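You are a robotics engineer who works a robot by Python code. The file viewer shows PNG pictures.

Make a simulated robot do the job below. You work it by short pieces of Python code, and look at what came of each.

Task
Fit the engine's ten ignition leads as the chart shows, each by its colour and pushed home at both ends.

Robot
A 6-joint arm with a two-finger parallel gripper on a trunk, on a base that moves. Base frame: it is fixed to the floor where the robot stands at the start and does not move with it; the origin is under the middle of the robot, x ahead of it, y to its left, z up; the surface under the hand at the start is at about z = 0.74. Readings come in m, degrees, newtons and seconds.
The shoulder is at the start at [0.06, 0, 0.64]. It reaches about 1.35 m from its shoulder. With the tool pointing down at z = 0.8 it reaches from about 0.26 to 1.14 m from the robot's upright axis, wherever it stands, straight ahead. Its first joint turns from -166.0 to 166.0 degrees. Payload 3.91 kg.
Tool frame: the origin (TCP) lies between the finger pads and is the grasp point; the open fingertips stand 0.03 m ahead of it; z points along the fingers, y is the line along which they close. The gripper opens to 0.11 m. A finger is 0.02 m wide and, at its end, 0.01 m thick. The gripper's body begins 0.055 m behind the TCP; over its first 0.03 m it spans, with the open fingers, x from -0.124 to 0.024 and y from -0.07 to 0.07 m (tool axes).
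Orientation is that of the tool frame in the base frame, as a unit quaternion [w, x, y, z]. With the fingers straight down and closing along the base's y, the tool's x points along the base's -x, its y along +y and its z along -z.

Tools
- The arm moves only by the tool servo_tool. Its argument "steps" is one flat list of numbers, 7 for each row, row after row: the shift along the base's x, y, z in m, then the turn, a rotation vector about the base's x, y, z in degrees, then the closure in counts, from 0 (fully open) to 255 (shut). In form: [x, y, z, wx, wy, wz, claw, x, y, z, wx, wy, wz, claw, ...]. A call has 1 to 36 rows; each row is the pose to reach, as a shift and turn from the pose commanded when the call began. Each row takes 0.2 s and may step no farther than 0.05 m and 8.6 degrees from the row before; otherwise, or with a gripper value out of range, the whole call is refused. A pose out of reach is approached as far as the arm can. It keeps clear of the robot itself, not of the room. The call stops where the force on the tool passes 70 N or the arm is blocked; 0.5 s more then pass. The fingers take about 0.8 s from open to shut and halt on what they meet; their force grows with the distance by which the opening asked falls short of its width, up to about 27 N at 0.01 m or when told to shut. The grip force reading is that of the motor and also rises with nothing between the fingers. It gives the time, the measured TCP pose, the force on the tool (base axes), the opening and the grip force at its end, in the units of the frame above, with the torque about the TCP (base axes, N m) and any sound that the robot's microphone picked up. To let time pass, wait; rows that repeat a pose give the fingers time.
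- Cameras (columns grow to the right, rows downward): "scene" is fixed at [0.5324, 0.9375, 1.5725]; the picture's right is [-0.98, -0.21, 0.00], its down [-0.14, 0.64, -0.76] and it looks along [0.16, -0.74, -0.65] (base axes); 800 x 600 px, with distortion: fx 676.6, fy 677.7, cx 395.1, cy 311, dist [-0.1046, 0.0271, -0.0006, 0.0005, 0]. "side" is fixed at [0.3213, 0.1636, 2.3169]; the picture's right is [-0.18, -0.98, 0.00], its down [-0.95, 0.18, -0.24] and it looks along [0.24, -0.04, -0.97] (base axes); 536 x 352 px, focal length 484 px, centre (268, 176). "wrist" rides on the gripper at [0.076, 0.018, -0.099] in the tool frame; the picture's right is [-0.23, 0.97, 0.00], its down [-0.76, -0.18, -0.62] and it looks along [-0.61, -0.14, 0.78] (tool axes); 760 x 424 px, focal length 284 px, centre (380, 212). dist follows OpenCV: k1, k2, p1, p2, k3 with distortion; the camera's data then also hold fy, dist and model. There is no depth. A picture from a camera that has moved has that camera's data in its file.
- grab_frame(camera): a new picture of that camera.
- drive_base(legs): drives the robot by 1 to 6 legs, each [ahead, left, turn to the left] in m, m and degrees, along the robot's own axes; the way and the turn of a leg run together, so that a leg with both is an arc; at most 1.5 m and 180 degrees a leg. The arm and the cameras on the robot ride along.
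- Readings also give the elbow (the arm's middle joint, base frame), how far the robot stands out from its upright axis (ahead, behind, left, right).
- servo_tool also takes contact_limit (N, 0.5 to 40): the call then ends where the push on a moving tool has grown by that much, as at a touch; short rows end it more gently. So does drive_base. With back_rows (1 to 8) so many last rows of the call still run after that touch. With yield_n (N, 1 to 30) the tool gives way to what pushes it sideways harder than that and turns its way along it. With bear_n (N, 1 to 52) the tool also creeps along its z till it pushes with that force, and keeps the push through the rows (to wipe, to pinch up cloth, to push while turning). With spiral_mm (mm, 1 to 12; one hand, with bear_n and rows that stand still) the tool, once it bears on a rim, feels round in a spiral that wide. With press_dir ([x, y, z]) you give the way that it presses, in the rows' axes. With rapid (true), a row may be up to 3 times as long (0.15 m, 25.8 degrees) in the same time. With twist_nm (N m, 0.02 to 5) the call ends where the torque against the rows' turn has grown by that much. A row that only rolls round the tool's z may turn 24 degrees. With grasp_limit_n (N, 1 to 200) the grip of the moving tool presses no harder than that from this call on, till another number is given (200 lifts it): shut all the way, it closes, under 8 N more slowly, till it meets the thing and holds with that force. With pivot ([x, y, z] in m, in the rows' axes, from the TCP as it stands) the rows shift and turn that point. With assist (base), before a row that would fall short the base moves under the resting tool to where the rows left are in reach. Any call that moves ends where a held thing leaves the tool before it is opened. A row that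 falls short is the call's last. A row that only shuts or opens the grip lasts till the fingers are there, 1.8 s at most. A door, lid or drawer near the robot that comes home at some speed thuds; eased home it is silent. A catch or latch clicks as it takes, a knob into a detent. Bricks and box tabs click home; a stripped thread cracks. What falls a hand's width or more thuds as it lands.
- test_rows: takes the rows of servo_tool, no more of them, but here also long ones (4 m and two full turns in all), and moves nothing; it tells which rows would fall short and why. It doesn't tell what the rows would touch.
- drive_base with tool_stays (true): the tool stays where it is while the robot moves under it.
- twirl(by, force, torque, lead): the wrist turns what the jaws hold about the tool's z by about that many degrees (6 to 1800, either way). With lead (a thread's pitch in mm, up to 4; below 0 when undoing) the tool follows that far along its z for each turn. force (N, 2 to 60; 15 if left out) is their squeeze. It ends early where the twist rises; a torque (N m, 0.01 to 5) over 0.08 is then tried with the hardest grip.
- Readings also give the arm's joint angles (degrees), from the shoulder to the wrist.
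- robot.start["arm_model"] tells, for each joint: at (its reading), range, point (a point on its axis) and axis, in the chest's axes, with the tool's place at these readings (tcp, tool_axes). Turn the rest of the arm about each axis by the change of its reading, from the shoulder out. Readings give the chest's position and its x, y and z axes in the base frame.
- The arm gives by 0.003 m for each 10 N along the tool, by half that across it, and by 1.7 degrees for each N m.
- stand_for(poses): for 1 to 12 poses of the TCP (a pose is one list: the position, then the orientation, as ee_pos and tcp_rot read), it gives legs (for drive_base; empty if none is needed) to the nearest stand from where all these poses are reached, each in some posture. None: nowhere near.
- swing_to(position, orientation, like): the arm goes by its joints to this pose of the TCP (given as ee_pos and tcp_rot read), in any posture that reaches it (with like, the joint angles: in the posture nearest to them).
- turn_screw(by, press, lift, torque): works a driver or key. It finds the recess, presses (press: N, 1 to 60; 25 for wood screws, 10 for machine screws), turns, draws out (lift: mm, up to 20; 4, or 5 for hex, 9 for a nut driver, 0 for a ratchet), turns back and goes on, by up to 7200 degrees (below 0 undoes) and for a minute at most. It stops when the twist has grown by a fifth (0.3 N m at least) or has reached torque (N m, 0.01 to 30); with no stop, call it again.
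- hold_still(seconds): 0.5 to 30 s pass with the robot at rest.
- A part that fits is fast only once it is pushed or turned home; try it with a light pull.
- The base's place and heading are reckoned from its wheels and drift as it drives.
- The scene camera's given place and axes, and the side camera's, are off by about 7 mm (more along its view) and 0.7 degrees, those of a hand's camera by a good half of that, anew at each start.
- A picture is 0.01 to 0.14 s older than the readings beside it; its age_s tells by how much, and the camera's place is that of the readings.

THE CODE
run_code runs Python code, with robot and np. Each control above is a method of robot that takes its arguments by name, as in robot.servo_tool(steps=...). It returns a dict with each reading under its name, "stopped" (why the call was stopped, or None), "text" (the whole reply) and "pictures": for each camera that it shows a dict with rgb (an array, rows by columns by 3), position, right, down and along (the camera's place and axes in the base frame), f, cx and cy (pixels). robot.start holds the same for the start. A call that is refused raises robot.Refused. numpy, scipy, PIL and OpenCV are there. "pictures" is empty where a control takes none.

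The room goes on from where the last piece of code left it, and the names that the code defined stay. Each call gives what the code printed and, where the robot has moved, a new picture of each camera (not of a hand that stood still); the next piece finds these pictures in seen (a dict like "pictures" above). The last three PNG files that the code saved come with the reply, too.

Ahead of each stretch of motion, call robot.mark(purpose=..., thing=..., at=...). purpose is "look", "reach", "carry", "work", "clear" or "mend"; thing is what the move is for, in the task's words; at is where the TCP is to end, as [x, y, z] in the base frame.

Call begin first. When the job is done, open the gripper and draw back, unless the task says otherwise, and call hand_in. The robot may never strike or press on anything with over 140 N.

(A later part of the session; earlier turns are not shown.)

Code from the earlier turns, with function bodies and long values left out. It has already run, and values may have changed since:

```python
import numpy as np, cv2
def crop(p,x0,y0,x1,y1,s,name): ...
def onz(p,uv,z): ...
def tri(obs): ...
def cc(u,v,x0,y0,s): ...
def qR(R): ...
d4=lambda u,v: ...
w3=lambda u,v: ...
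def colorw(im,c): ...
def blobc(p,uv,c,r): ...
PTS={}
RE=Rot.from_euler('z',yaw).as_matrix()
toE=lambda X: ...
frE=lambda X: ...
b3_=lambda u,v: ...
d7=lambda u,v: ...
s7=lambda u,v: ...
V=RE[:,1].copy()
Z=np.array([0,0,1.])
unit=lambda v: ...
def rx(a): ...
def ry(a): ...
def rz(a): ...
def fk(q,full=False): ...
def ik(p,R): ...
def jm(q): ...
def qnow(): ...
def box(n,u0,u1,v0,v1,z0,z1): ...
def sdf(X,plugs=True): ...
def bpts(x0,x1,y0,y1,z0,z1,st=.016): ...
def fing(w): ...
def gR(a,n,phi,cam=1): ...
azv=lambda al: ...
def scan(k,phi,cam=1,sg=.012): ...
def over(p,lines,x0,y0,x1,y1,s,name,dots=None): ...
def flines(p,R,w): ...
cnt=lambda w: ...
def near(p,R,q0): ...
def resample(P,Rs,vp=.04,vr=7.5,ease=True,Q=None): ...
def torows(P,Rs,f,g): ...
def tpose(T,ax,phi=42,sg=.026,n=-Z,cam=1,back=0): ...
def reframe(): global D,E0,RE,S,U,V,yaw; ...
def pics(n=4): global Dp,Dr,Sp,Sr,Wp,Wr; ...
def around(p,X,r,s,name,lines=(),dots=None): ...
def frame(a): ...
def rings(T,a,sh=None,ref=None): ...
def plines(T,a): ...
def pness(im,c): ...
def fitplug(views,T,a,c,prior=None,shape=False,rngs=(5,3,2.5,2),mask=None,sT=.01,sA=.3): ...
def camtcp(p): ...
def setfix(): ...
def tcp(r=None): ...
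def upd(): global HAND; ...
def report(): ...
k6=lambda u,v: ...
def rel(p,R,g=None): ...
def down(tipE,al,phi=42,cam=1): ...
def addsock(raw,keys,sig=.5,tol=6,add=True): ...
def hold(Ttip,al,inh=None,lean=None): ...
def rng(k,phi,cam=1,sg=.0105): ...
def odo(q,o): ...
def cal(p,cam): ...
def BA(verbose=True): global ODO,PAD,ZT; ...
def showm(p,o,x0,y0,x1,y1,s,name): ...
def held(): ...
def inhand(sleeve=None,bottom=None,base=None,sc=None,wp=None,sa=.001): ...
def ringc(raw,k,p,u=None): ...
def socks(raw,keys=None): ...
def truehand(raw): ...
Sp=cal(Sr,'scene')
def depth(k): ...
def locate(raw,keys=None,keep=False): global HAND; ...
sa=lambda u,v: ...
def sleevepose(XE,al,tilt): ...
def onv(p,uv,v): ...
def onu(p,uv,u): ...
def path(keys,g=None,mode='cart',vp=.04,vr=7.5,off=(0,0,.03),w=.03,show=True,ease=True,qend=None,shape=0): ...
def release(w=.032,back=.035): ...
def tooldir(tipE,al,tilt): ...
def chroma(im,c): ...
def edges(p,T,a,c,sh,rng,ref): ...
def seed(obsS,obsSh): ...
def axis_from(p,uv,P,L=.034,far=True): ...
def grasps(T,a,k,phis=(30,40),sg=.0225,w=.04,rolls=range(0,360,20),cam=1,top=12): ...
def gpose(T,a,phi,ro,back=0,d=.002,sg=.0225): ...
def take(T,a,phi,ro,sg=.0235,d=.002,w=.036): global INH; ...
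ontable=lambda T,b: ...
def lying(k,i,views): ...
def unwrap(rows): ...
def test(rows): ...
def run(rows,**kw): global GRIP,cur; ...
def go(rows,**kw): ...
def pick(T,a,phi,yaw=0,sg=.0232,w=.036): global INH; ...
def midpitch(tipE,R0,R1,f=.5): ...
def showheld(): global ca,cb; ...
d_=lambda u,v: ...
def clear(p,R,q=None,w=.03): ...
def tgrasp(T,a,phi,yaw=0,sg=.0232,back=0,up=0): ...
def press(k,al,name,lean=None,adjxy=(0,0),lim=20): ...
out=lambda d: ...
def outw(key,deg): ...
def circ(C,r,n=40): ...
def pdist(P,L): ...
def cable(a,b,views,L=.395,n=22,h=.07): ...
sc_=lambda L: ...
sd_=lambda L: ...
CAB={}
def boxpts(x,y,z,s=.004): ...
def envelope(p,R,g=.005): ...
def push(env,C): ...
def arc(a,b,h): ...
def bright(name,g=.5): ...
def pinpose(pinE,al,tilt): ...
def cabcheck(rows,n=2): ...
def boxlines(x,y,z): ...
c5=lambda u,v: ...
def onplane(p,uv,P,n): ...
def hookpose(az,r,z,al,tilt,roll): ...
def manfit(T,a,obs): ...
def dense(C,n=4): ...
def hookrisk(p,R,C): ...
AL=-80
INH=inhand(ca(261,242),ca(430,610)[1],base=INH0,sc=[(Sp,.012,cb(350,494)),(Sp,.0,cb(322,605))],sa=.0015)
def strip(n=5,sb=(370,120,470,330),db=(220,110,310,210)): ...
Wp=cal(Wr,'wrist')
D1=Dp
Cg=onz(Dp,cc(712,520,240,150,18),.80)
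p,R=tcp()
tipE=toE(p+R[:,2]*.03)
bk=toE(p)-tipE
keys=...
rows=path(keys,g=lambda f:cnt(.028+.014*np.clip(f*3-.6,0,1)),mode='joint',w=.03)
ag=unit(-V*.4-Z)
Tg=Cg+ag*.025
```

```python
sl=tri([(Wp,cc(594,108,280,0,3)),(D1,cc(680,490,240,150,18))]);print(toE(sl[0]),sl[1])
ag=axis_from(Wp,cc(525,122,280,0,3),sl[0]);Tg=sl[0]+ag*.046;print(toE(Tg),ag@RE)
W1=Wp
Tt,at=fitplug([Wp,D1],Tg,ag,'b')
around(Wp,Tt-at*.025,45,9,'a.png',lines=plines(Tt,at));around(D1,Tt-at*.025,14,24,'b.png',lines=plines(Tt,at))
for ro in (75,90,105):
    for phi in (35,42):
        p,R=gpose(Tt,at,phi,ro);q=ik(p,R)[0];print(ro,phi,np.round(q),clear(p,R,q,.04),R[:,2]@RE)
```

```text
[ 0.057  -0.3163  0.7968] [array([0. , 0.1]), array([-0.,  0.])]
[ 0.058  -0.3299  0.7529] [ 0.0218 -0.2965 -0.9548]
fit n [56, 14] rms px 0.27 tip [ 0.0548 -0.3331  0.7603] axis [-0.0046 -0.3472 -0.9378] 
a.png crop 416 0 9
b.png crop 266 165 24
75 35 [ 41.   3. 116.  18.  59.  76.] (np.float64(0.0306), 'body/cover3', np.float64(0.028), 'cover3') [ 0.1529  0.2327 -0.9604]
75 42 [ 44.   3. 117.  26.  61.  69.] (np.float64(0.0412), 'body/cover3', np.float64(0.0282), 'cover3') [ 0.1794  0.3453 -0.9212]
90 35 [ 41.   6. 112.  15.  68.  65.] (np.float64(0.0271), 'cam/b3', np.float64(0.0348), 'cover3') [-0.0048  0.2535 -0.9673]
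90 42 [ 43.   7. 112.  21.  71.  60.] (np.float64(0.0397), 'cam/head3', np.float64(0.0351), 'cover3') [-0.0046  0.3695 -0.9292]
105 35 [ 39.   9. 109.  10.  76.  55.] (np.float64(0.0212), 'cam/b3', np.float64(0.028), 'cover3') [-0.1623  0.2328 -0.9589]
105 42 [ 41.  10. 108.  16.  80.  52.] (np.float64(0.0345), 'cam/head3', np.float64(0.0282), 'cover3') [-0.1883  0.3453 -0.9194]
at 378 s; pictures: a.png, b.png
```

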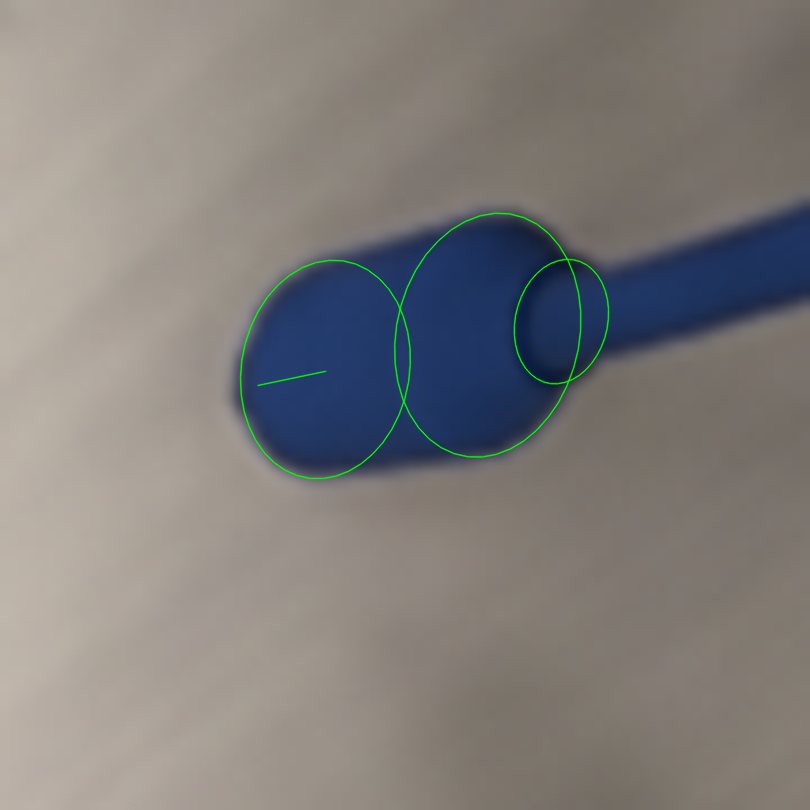

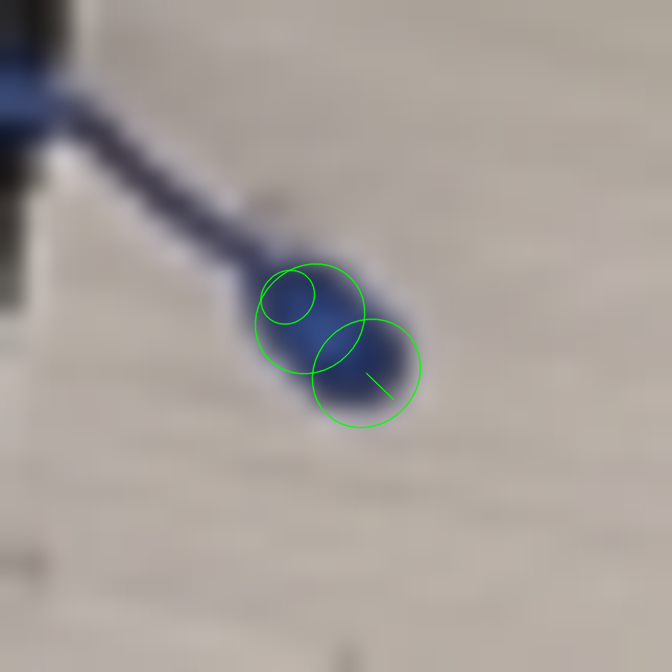

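```python
PHI,RO=41,90
rows=path([gpose(Tt,at,PHI,RO,.04)],g=cnt(.04),w=.04);run(rows);pics(3)
Tt,at=fitplug([W1,Wp,D1],Tt,at,'b')
around(Wp,Tt-at*.025,45,9,'a.png',lines=plines(Tt,at));around(W1,Tt-at*.025,45,9,'b.png',lines=plines(Tt,at))
```

```text
rows 11 joint margin 38 min|J6| 75 end [ 44.   6. 109.  20.  75.  61.] hand 0.075 cam/b3 @11 fingers 0.049 cover3 @11
t 380.8 tip(E) [ 0.0537 -0.3365  0.8176] F [-0.2, -0.4, 0.3] T [-0.03, 0.02, -0.03] w 0.0406 gf 0.1 q [ 44.    5.3 109.1  19.5  74.4  61.6] stopped None []
   miss mm [-0.8  1.5 -0.6] deg [-0.2  0.1 -0.1]
fit n [57, 66, 15] rms px 0.32 tip [ 0.0547 -0.3328  0.7624] axis [ 0.0172 -0.3182 -0.9479] 
a.png crop 329 88 9
b.png crop 416 0 9
at 381 s; pictures: scene, wrist, side, a.png, b.png
```

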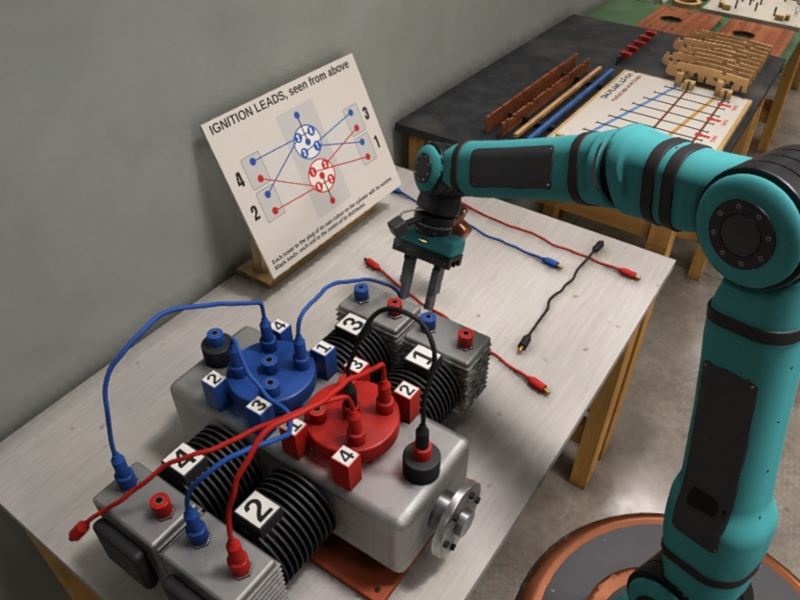

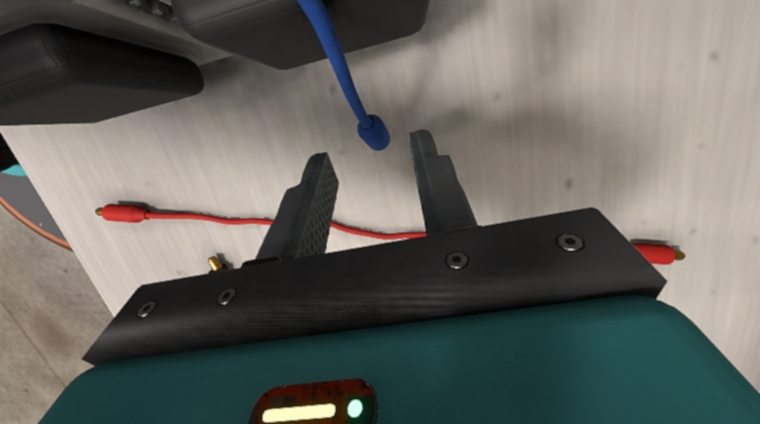

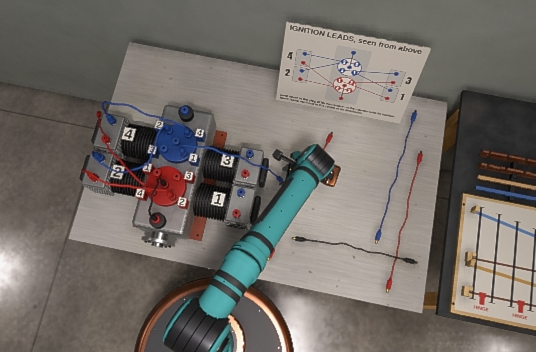

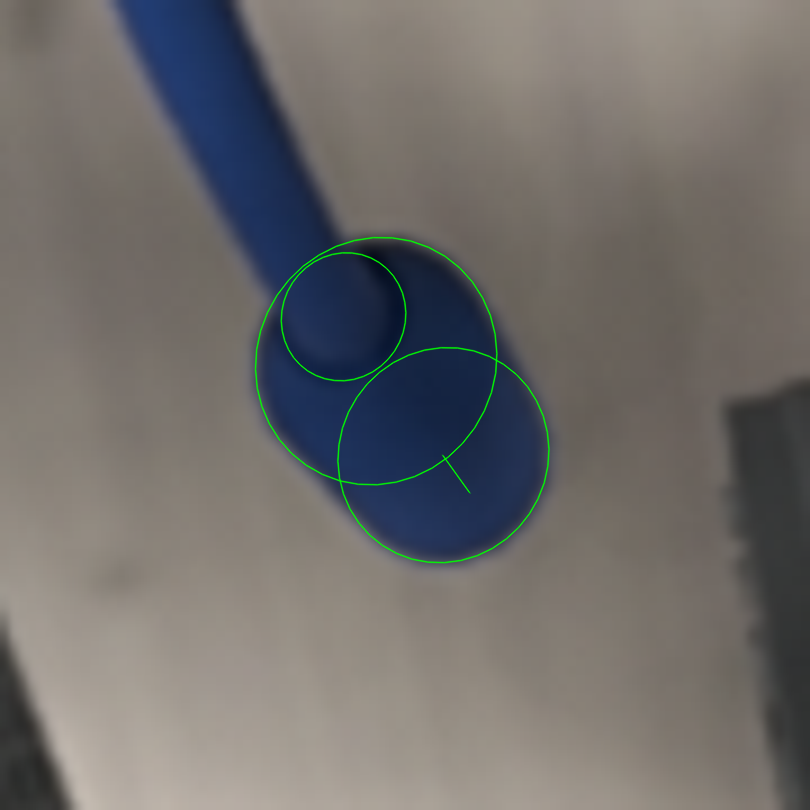

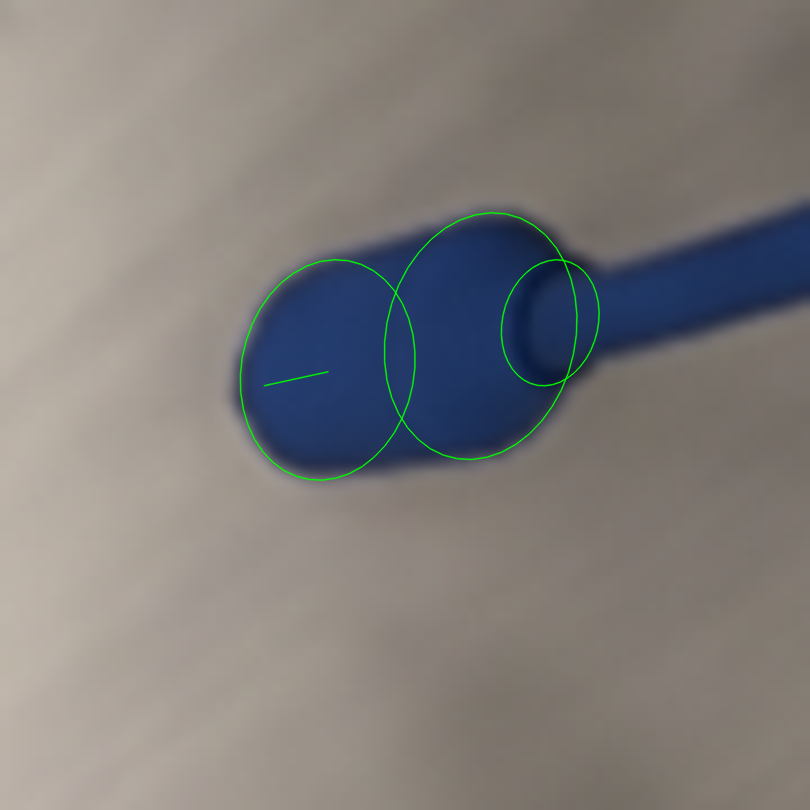

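```python
ca=take(Tt,at,PHI,RO,sg=.0225,d=.0012);bright('a.png',.65)
```

```text
rows 4 joint margin 35 min|J6| 70 end [ 44.   7. 112.  23.  70.  59.] hand 0.044 cam/head3 @4 fingers 0.036 cover3 @4
t 382.9 tip(E) [ 0.0555 -0.324   0.7843] F [0.6, -0.1, 0.1] T [-0.03, 0.02, 0.01] w 0.0143 gf 27.0 q [ 43.8   6.3 112.1  22.4  70.7  59.2] stopped None []
   miss mm [ 1.4 -0.   1. ] deg [0.1 0.2 0.1]
a.png crop 341 131 14
at 383 s; pictures: scene, wrist, side, a.png
```

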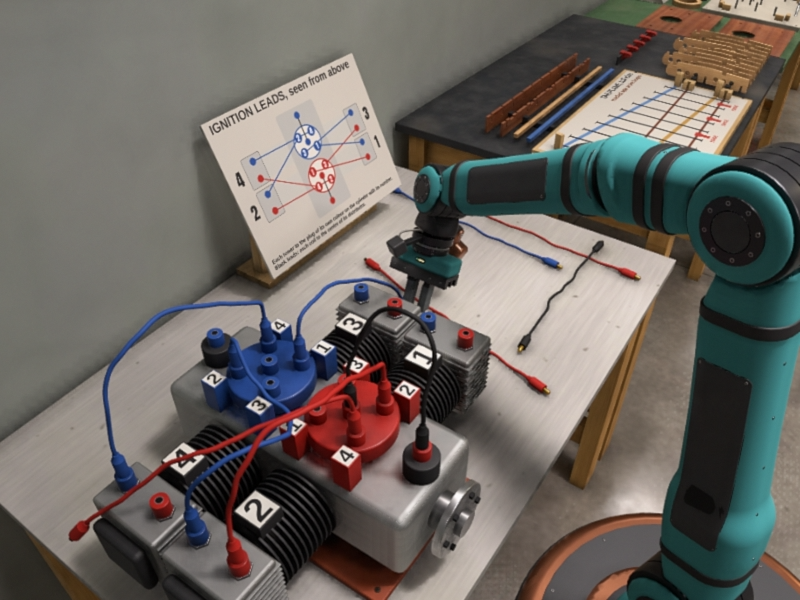

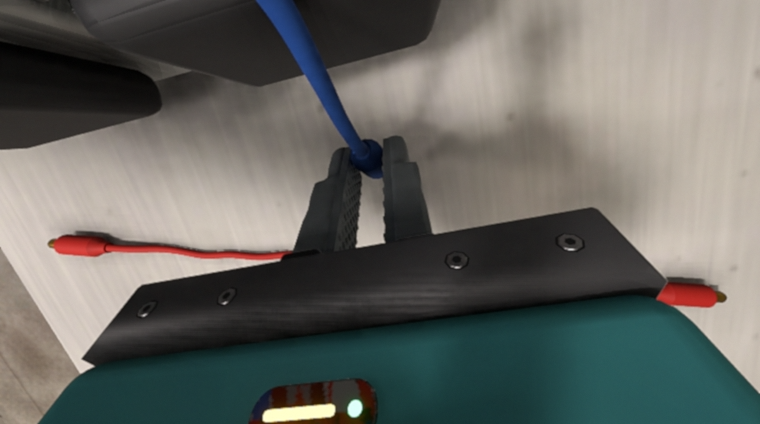

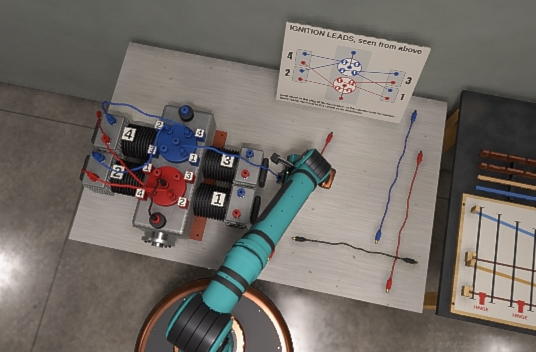

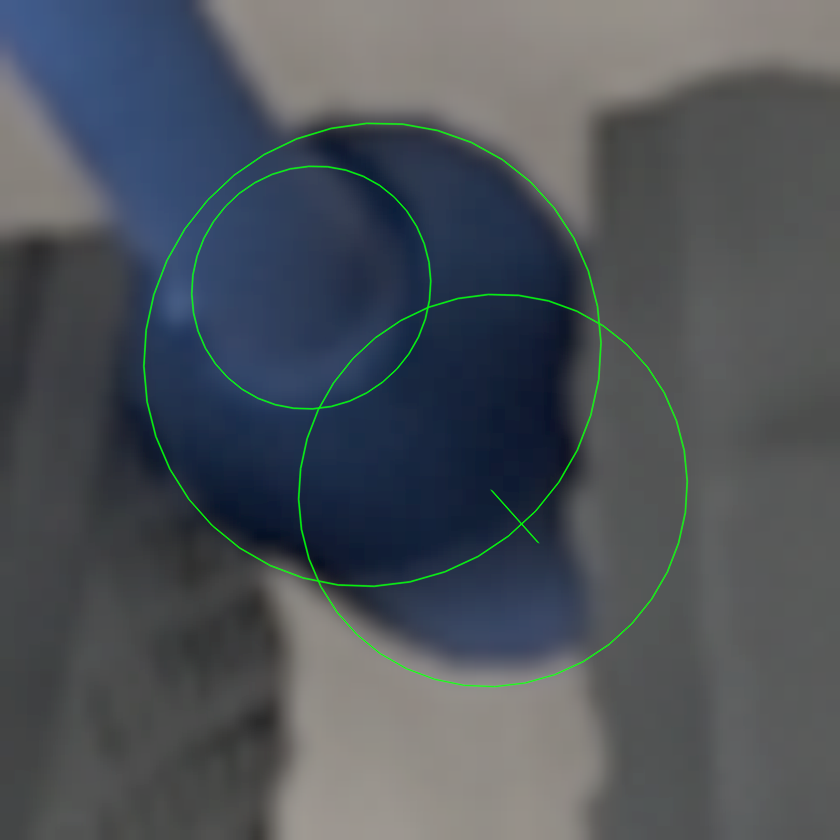

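```python
INH0=INH;INH=inhand(ca(301,283),ca(490,664)[1],sa=.002)
AL=78;p0,R0=tcp();R1=hold(PTS['b1'],AL)[1];tipE=toE(p0+R0[:,2]*.03)
keys=[midpitch(tipE+[-.003,.003,.08],R0,R1,.25),midpitch([.025,-.305,.965],R0,R1,.65),hold(frE([-.025,-.25,.975]),AL),hold(PTS['b1']+Z*.017,AL)]
rows=path(keys,vp=.032,w=.015)
robot.mark(purpose='carry',thing='blue lead to the blue plug of cylinder 1',at=[float(x) for x in keys[-1][0]])
go(rows);pics(4);o=locate(Wr);Wp=cal(Wr,'wrist');depth('b1');showheld();bright('a.png',.65)
```

```text
inhand d [ 0.5 -0.3] tilt 1.4 scene off [0. 0. 0.] res [ 0.3 -0.   0. ] [-0.0146  0.      0.0467] [-0.638  -0.      0.7701]
rows 12 joint margin 25 min|J6| 72 end [ 44. -10. 115.  39.  84.  73.] hand 0.059 body/cover3 @1 fingers 0.033 cover3 @3
every row is in reach
t 385.8 tip(E) [-0.04   -0.2197  0.9536] F [0.4, 0.0, 0.2] T [0.0, 0.02, -0.04] w 0.0143 gf 27.6 q [ 43.9 -10.2 114.9  39.1  84.2  73.3] stopped None []
   miss mm [0.  1.4 0.1] deg [-0.1 -0.1 -0.3]
{'b3': [-0.7, 0.1], 'r3': [-0.8, -0.0]}
pose fix mm [ 0.3 -0.3 -0. ] res px 0.06
depth -17.1 mm, off [0.5 0.9]
a.png crop 341 130 12
b.png crop 396 264 12
at 386 s; pictures: scene, wrist, side, b.png, a.png
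```

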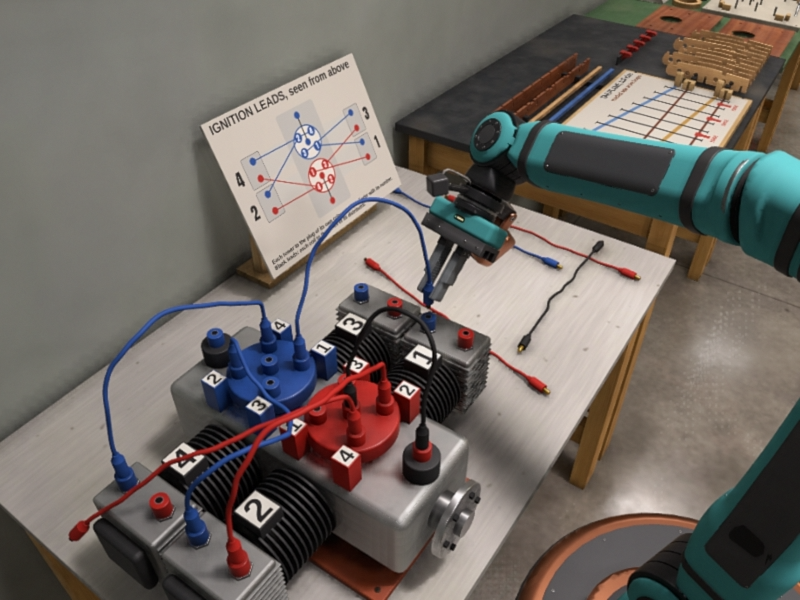

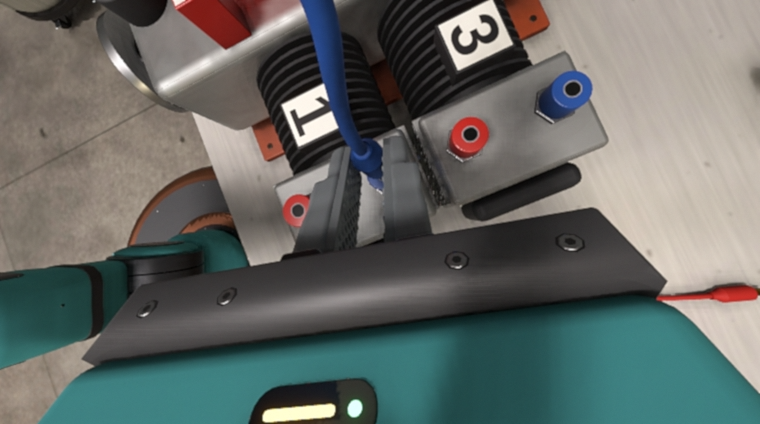

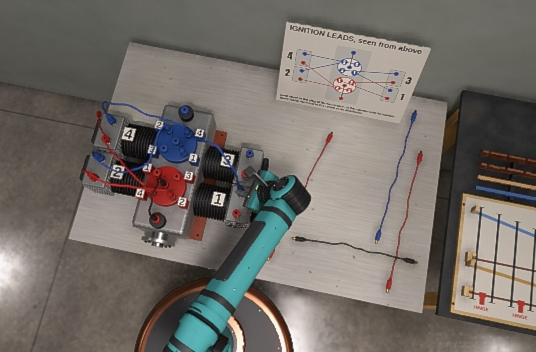

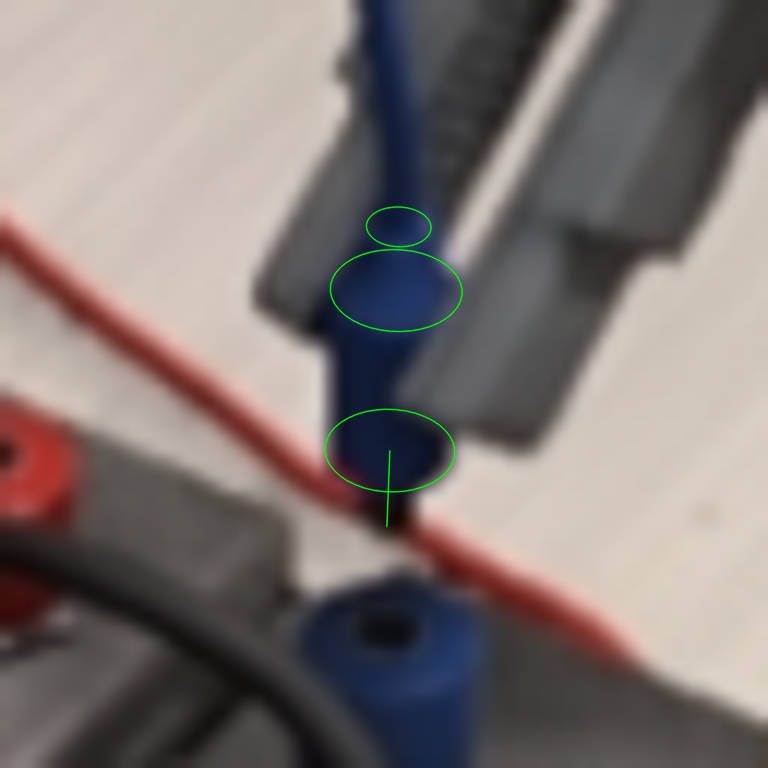

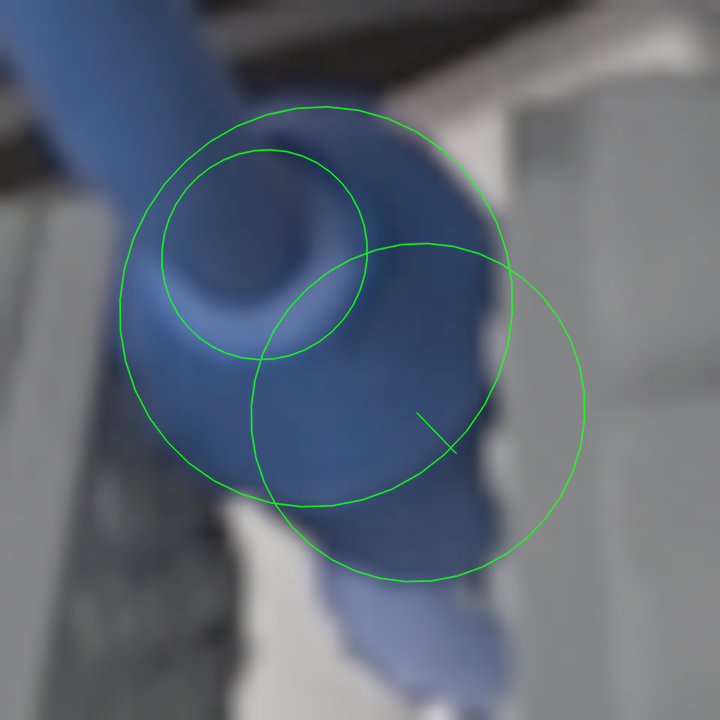

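```python
ok=press('b1',AL,'blue lead onto the blue plug of cylinder 1');pics(4)
cs=lambda u,v:cc(u,v,500,310,12);cd=lambda u,v:cc(u,v,280,220,20)
crop(Sp,500,310,560,370,12,'a.png');crop(Dp,280,220,325,260,20,'b.png');crop(Dp,190,120,430,300,6,'c.png')
```

```text
t 388.7 tip(E) [-0.0408 -0.2213  0.9241] F [-0.4, 3.1, 1.4] T [0.22, 0.03, 0.06] w 0.0143 gf 26.8 q [ 44.2  -9.2 117.2  39.6  82.7  70.8] stopped stopped in row 10: the force on the tool changed by as much as was asked; the commanded pose now lies on the row's line, as far along as the tool got ['heard: snap', "stopped in row 10: the force on the tool changed by as much as was asked; the commanded pose now lies on the row's line, as far along as the tool got"]
   miss mm [-1.1 -0.2  5.4] deg [ 0.6 -0.   0.4]
depth 12.4 mm, off [-1.2  0.3]
t 389.4 tip(E) [-0.0402 -0.222   0.9241] F [-0.6, 4.1, -4.3] T [0.13, 0.07, 0.05] w 0.0143 gf 27.4 q [ 44.1  -9.2 117.2  39.4  82.6  71. ] stopped None []
   miss mm [ 0.3 -0.7 -2.1] deg [-0.3  0.1  0. ]
depth 12.4 mm, off [-0.9 -0.7]
HOME
at 389 s; pictures: scene, wrist, side, a.png, b.png, c.png
```

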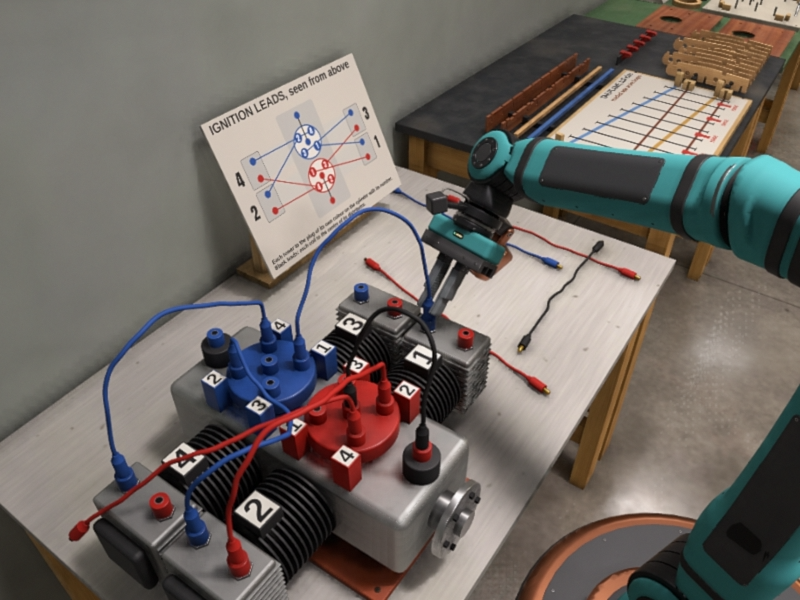

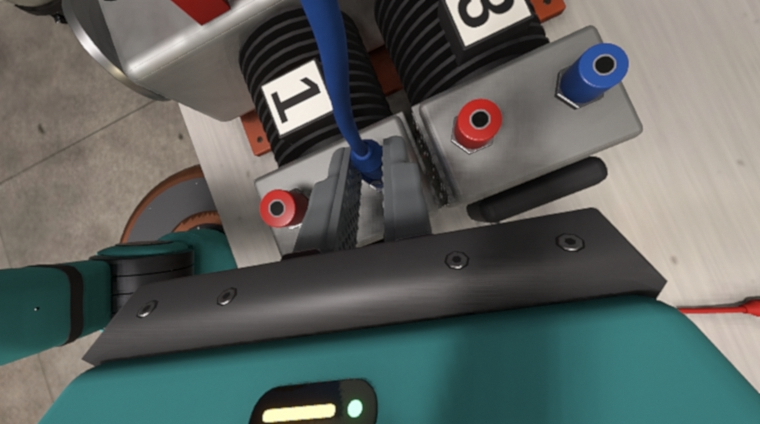

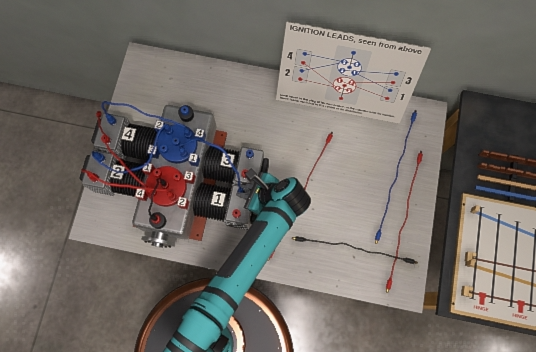

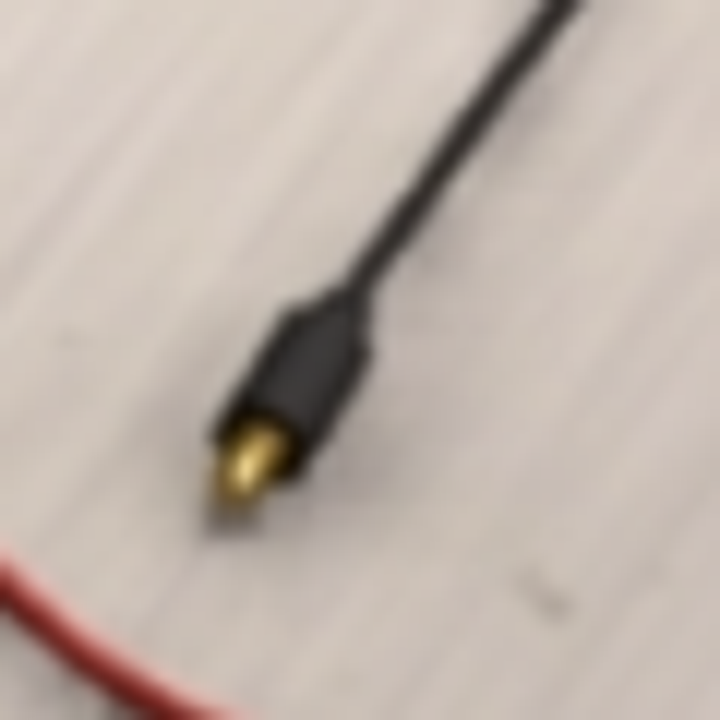

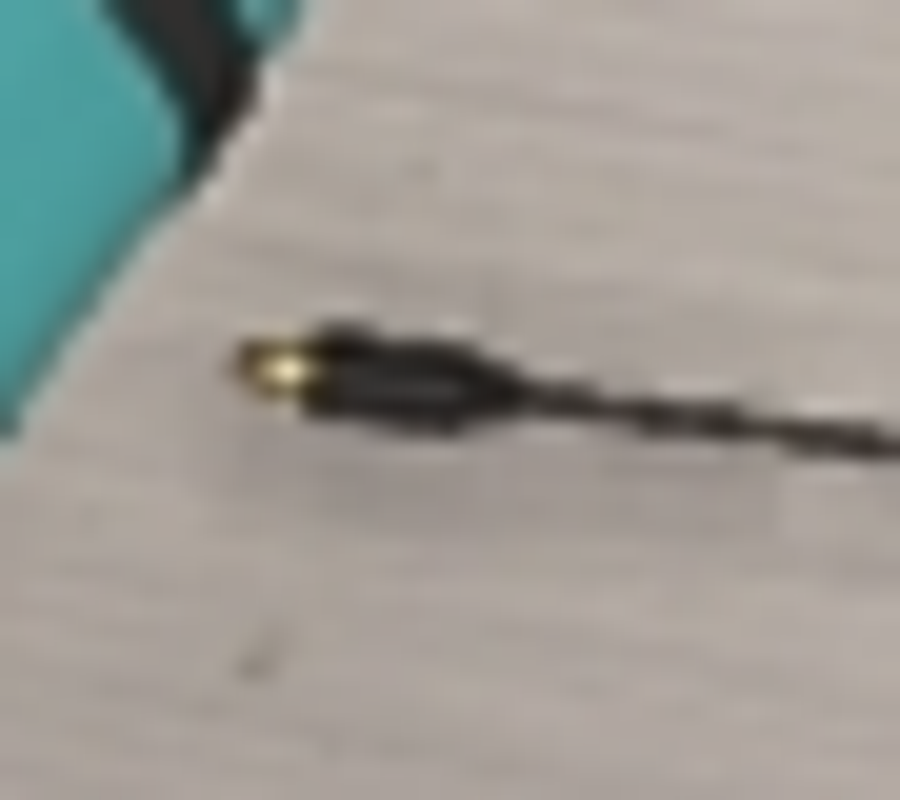

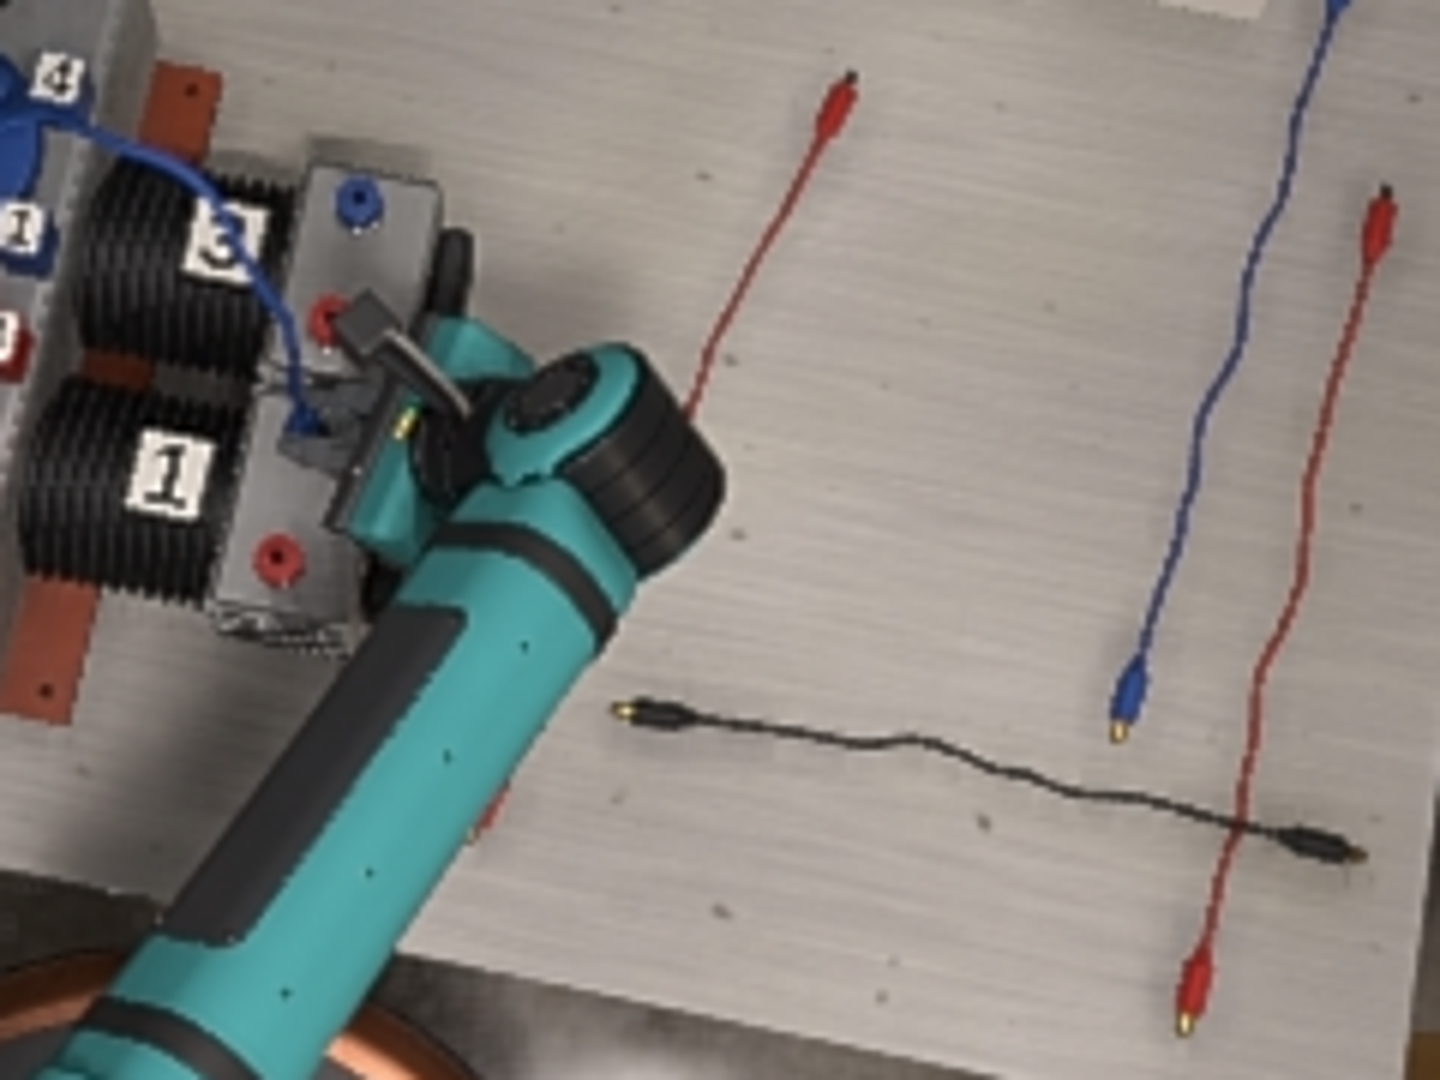

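```python
CAB['B1']=arc('B1','b1',.14)
t_=onz(Dp,cd(235,363),.7477);s_=onz(Dp,cd(520,393),.7477);print(toE(t_),toE(s_),toE(onz(Sp,cs(232,492),.7477)),toE(onz(Sp,cs(352,290),.7477)))
at=unit(t_-s_);Tt=(t_+s_)/2+at*.023;PHI,YW=42,0
p,R=tgrasp(Tt,at,PHI,YW);q=ik(p,R)[0];print(np.round(q),clear(p,R,q,.036))
pre=tgrasp(Tt,at,PHI,YW,back=.03,up=.025)
k0=release(w=.03)
keys=[k0,tooldir([-.055,-.31,.975],90,25),tooldir([-.08,-.39,.95],150,0),tooldir([-.11,-.44,.87],225,-25),pre]
rows=path(keys,g=lambda f:cnt(.03+.008*min(1,f*2)),w=.036,mode='joint');cabcheck(rows,4)
robot.mark(purpose='reach',thing='second black lead on the table',at=[float(x) for x in tgrasp(Tt,at,PHI,YW)[0]]);test(rows)
```

```text
[-0.121  -0.3996  0.7477] [-0.1164 -0.4457  0.7477] [-0.121  -0.4     0.7477] [-0.116  -0.4498  0.7477]
[  66.    9.  121.   29.   91. -150.] (np.float64(0.0155), 'cam/table', np.float64(0.0005), 'table')
t 390.2 tip(E) [-0.0392 -0.2231  0.9244] F [-0.2, 0.2, -0.7] T [-0.02, -0.03, 0.01] w 0.0306 gf 0.1 q [ 44.   -9.3 117.2  39.1  82.3  70.9] stopped None []
   miss mm [ 0.5 -1.3  2.4] deg [-0.4 -0.   0.1]
rows 33 joint margin 19 min|J6| 71 end [  68.    8.  117.   28.   96. -149.] hand 0.061 cam/table @33 fingers 0.009 plugb1 @1
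1 [-0.041 -0.231  0.92 ] 
5 [-0.058 -0.33   0.954] 
9 [-0.063 -0.374  0.947] 
13 [-0.067 -0.396  0.934] 
17 [-0.076 -0.411  0.914] 
21 [-0.087 -0.422  0.887] 
25 [-0.098 -0.425  0.853] 
29 [-0.111 -0.423  0.817] 
33 [-0.119 -0.423  0.793] 
33 [-0.119 -0.423  0.793] 
every row is in reach
at 390 s; pictures: scene, wrist, side
```

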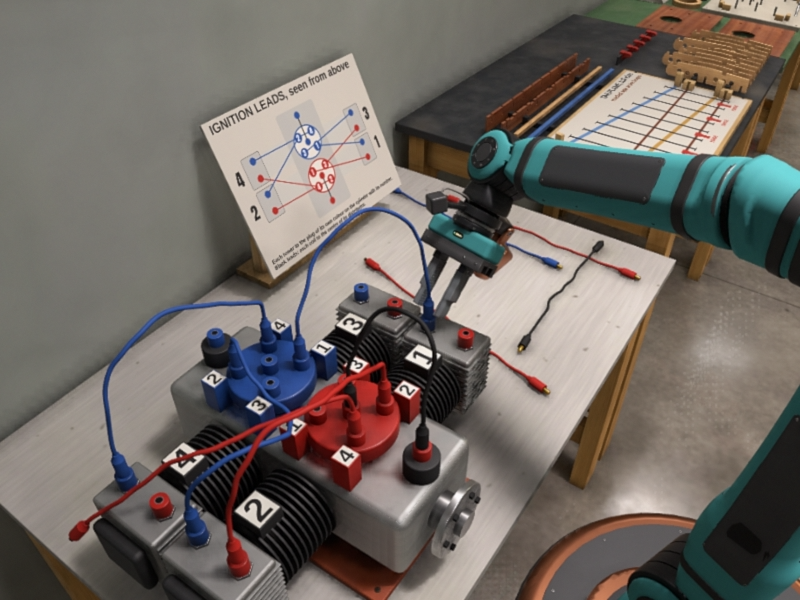

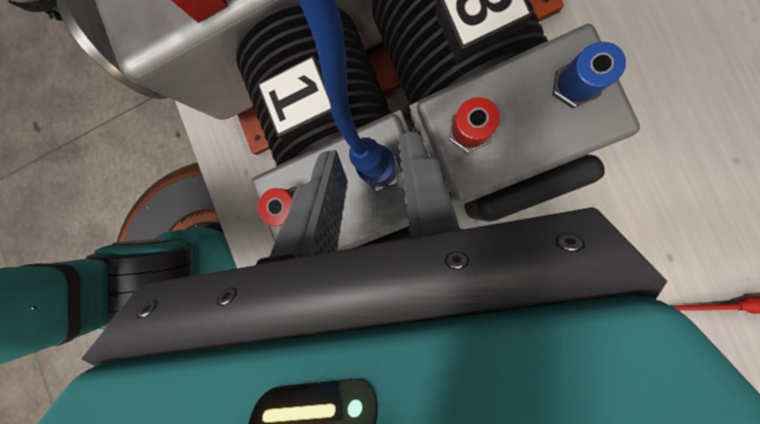

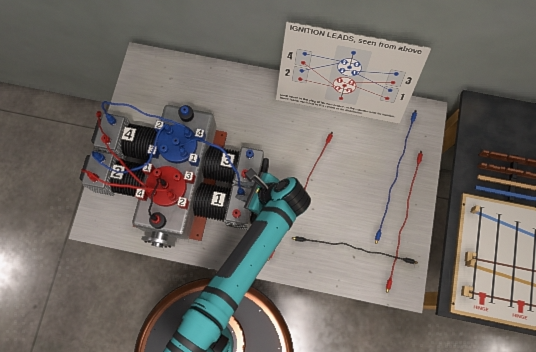

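```python
run(rows);pics(4);T_,a_=Tt,at
Tt,at=fitplug([Wp],Tt,at,'k',prior=ontable,sT=.003,sA=.12)
around(Wp,Tt-at*.025,50,8,'a.png',lines=plines(Tt,at));bright('a.png',.6);print(toE(T_),a_@RE)
```

```text
t 397.2 tip(E) [-0.1175 -0.4445  0.7936] F [0.0, -0.1, -0.7] T [0.05, -0.03, -0.02] w 0.0376 gf 0.0 q [  68.     7.2  117.1   28.2   95.8 -148.5] stopped None []
   miss mm [-0.8  0.9  0.4] deg [ 0.1  0.1 -0.3]
fit n [57] rms px 0.25 tip [-0.1219 -0.4021  0.7477] axis [-0.0851  0.9963  0.0069] 
a.png crop 315 40 8
[-0.121  -0.3998  0.7477] [-0.0995  0.995   0.    ]
at 397 s; pictures: scene, wrist, side, a.png
```

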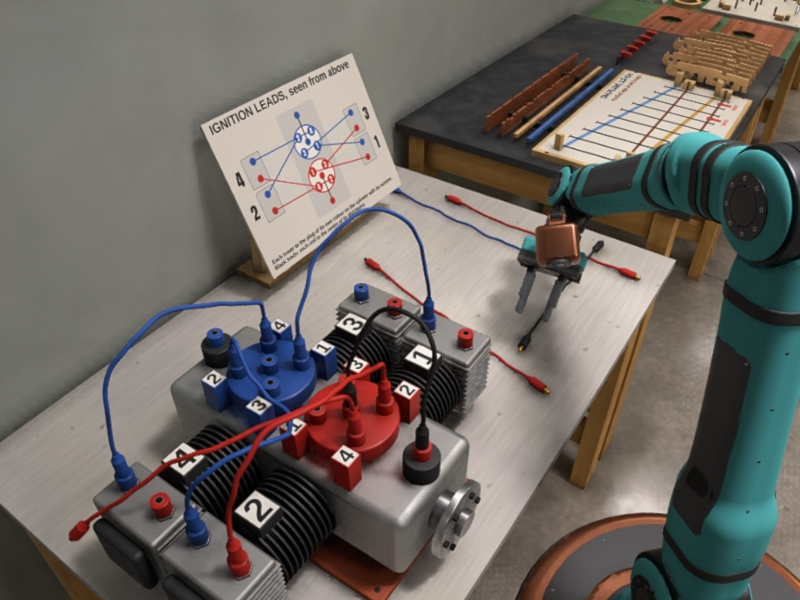

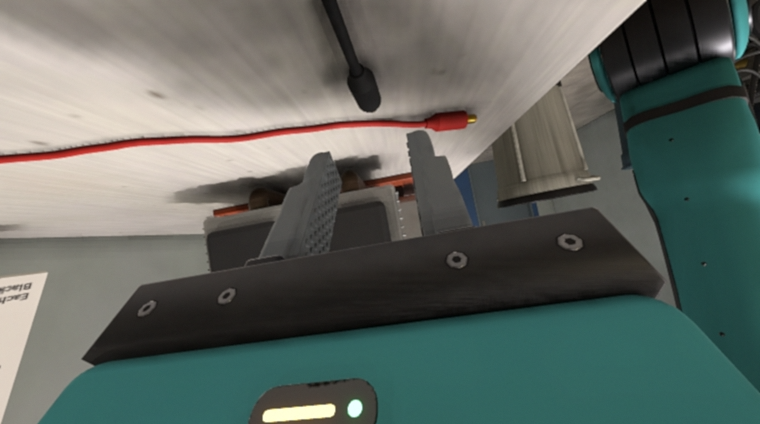

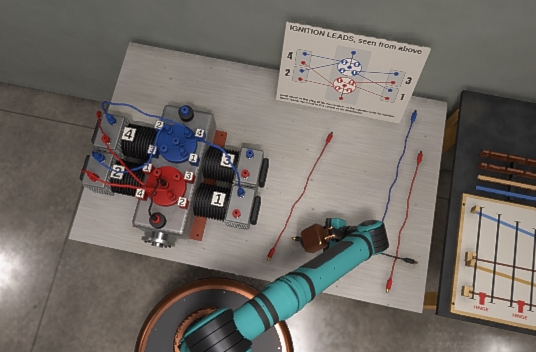

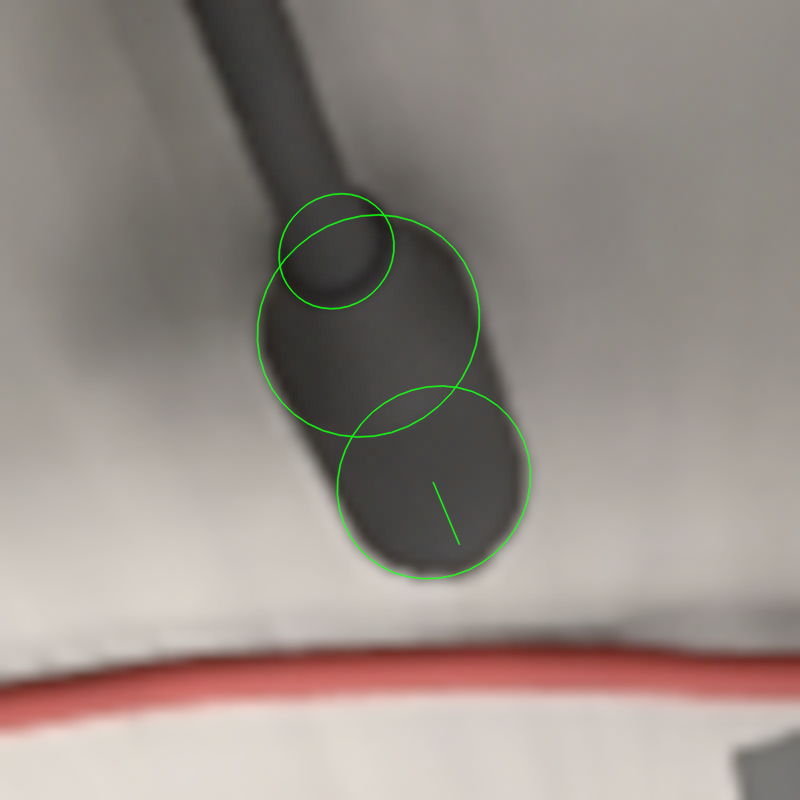

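```python
Tt=Tt+at*.001
ca=pick(Tt,at,PHI,YW,w=.034);bright('a.png',.45);T,A=held();cb=around(Sp,T-A*.022,24,16,'b.png',lines=plines(T,A))
```

```text
rows 4 joint margin 20 min|J6| 90 end [  67.    9.  121.   29.   90. -150.] hand 0.015 cam/table @4 fingers 0.001 table @4
t 398.9 tip(E) [-0.1192 -0.4232  0.748 ] F [0.7, -0.2, 0.5] T [0.01, -0.02, 0.01] w 0.0145 gf 27.5 q [  66.9    8.1  121.4   29.    90.4 -150. ] stopped None []
   miss mm [ 1.1  0.7 -0. ] deg [-0.2  0.   0. ]
a.png crop 341 128 14
b.png crop 500 319 16
at 399 s; pictures: scene, wrist, side, a.png, b.png
```

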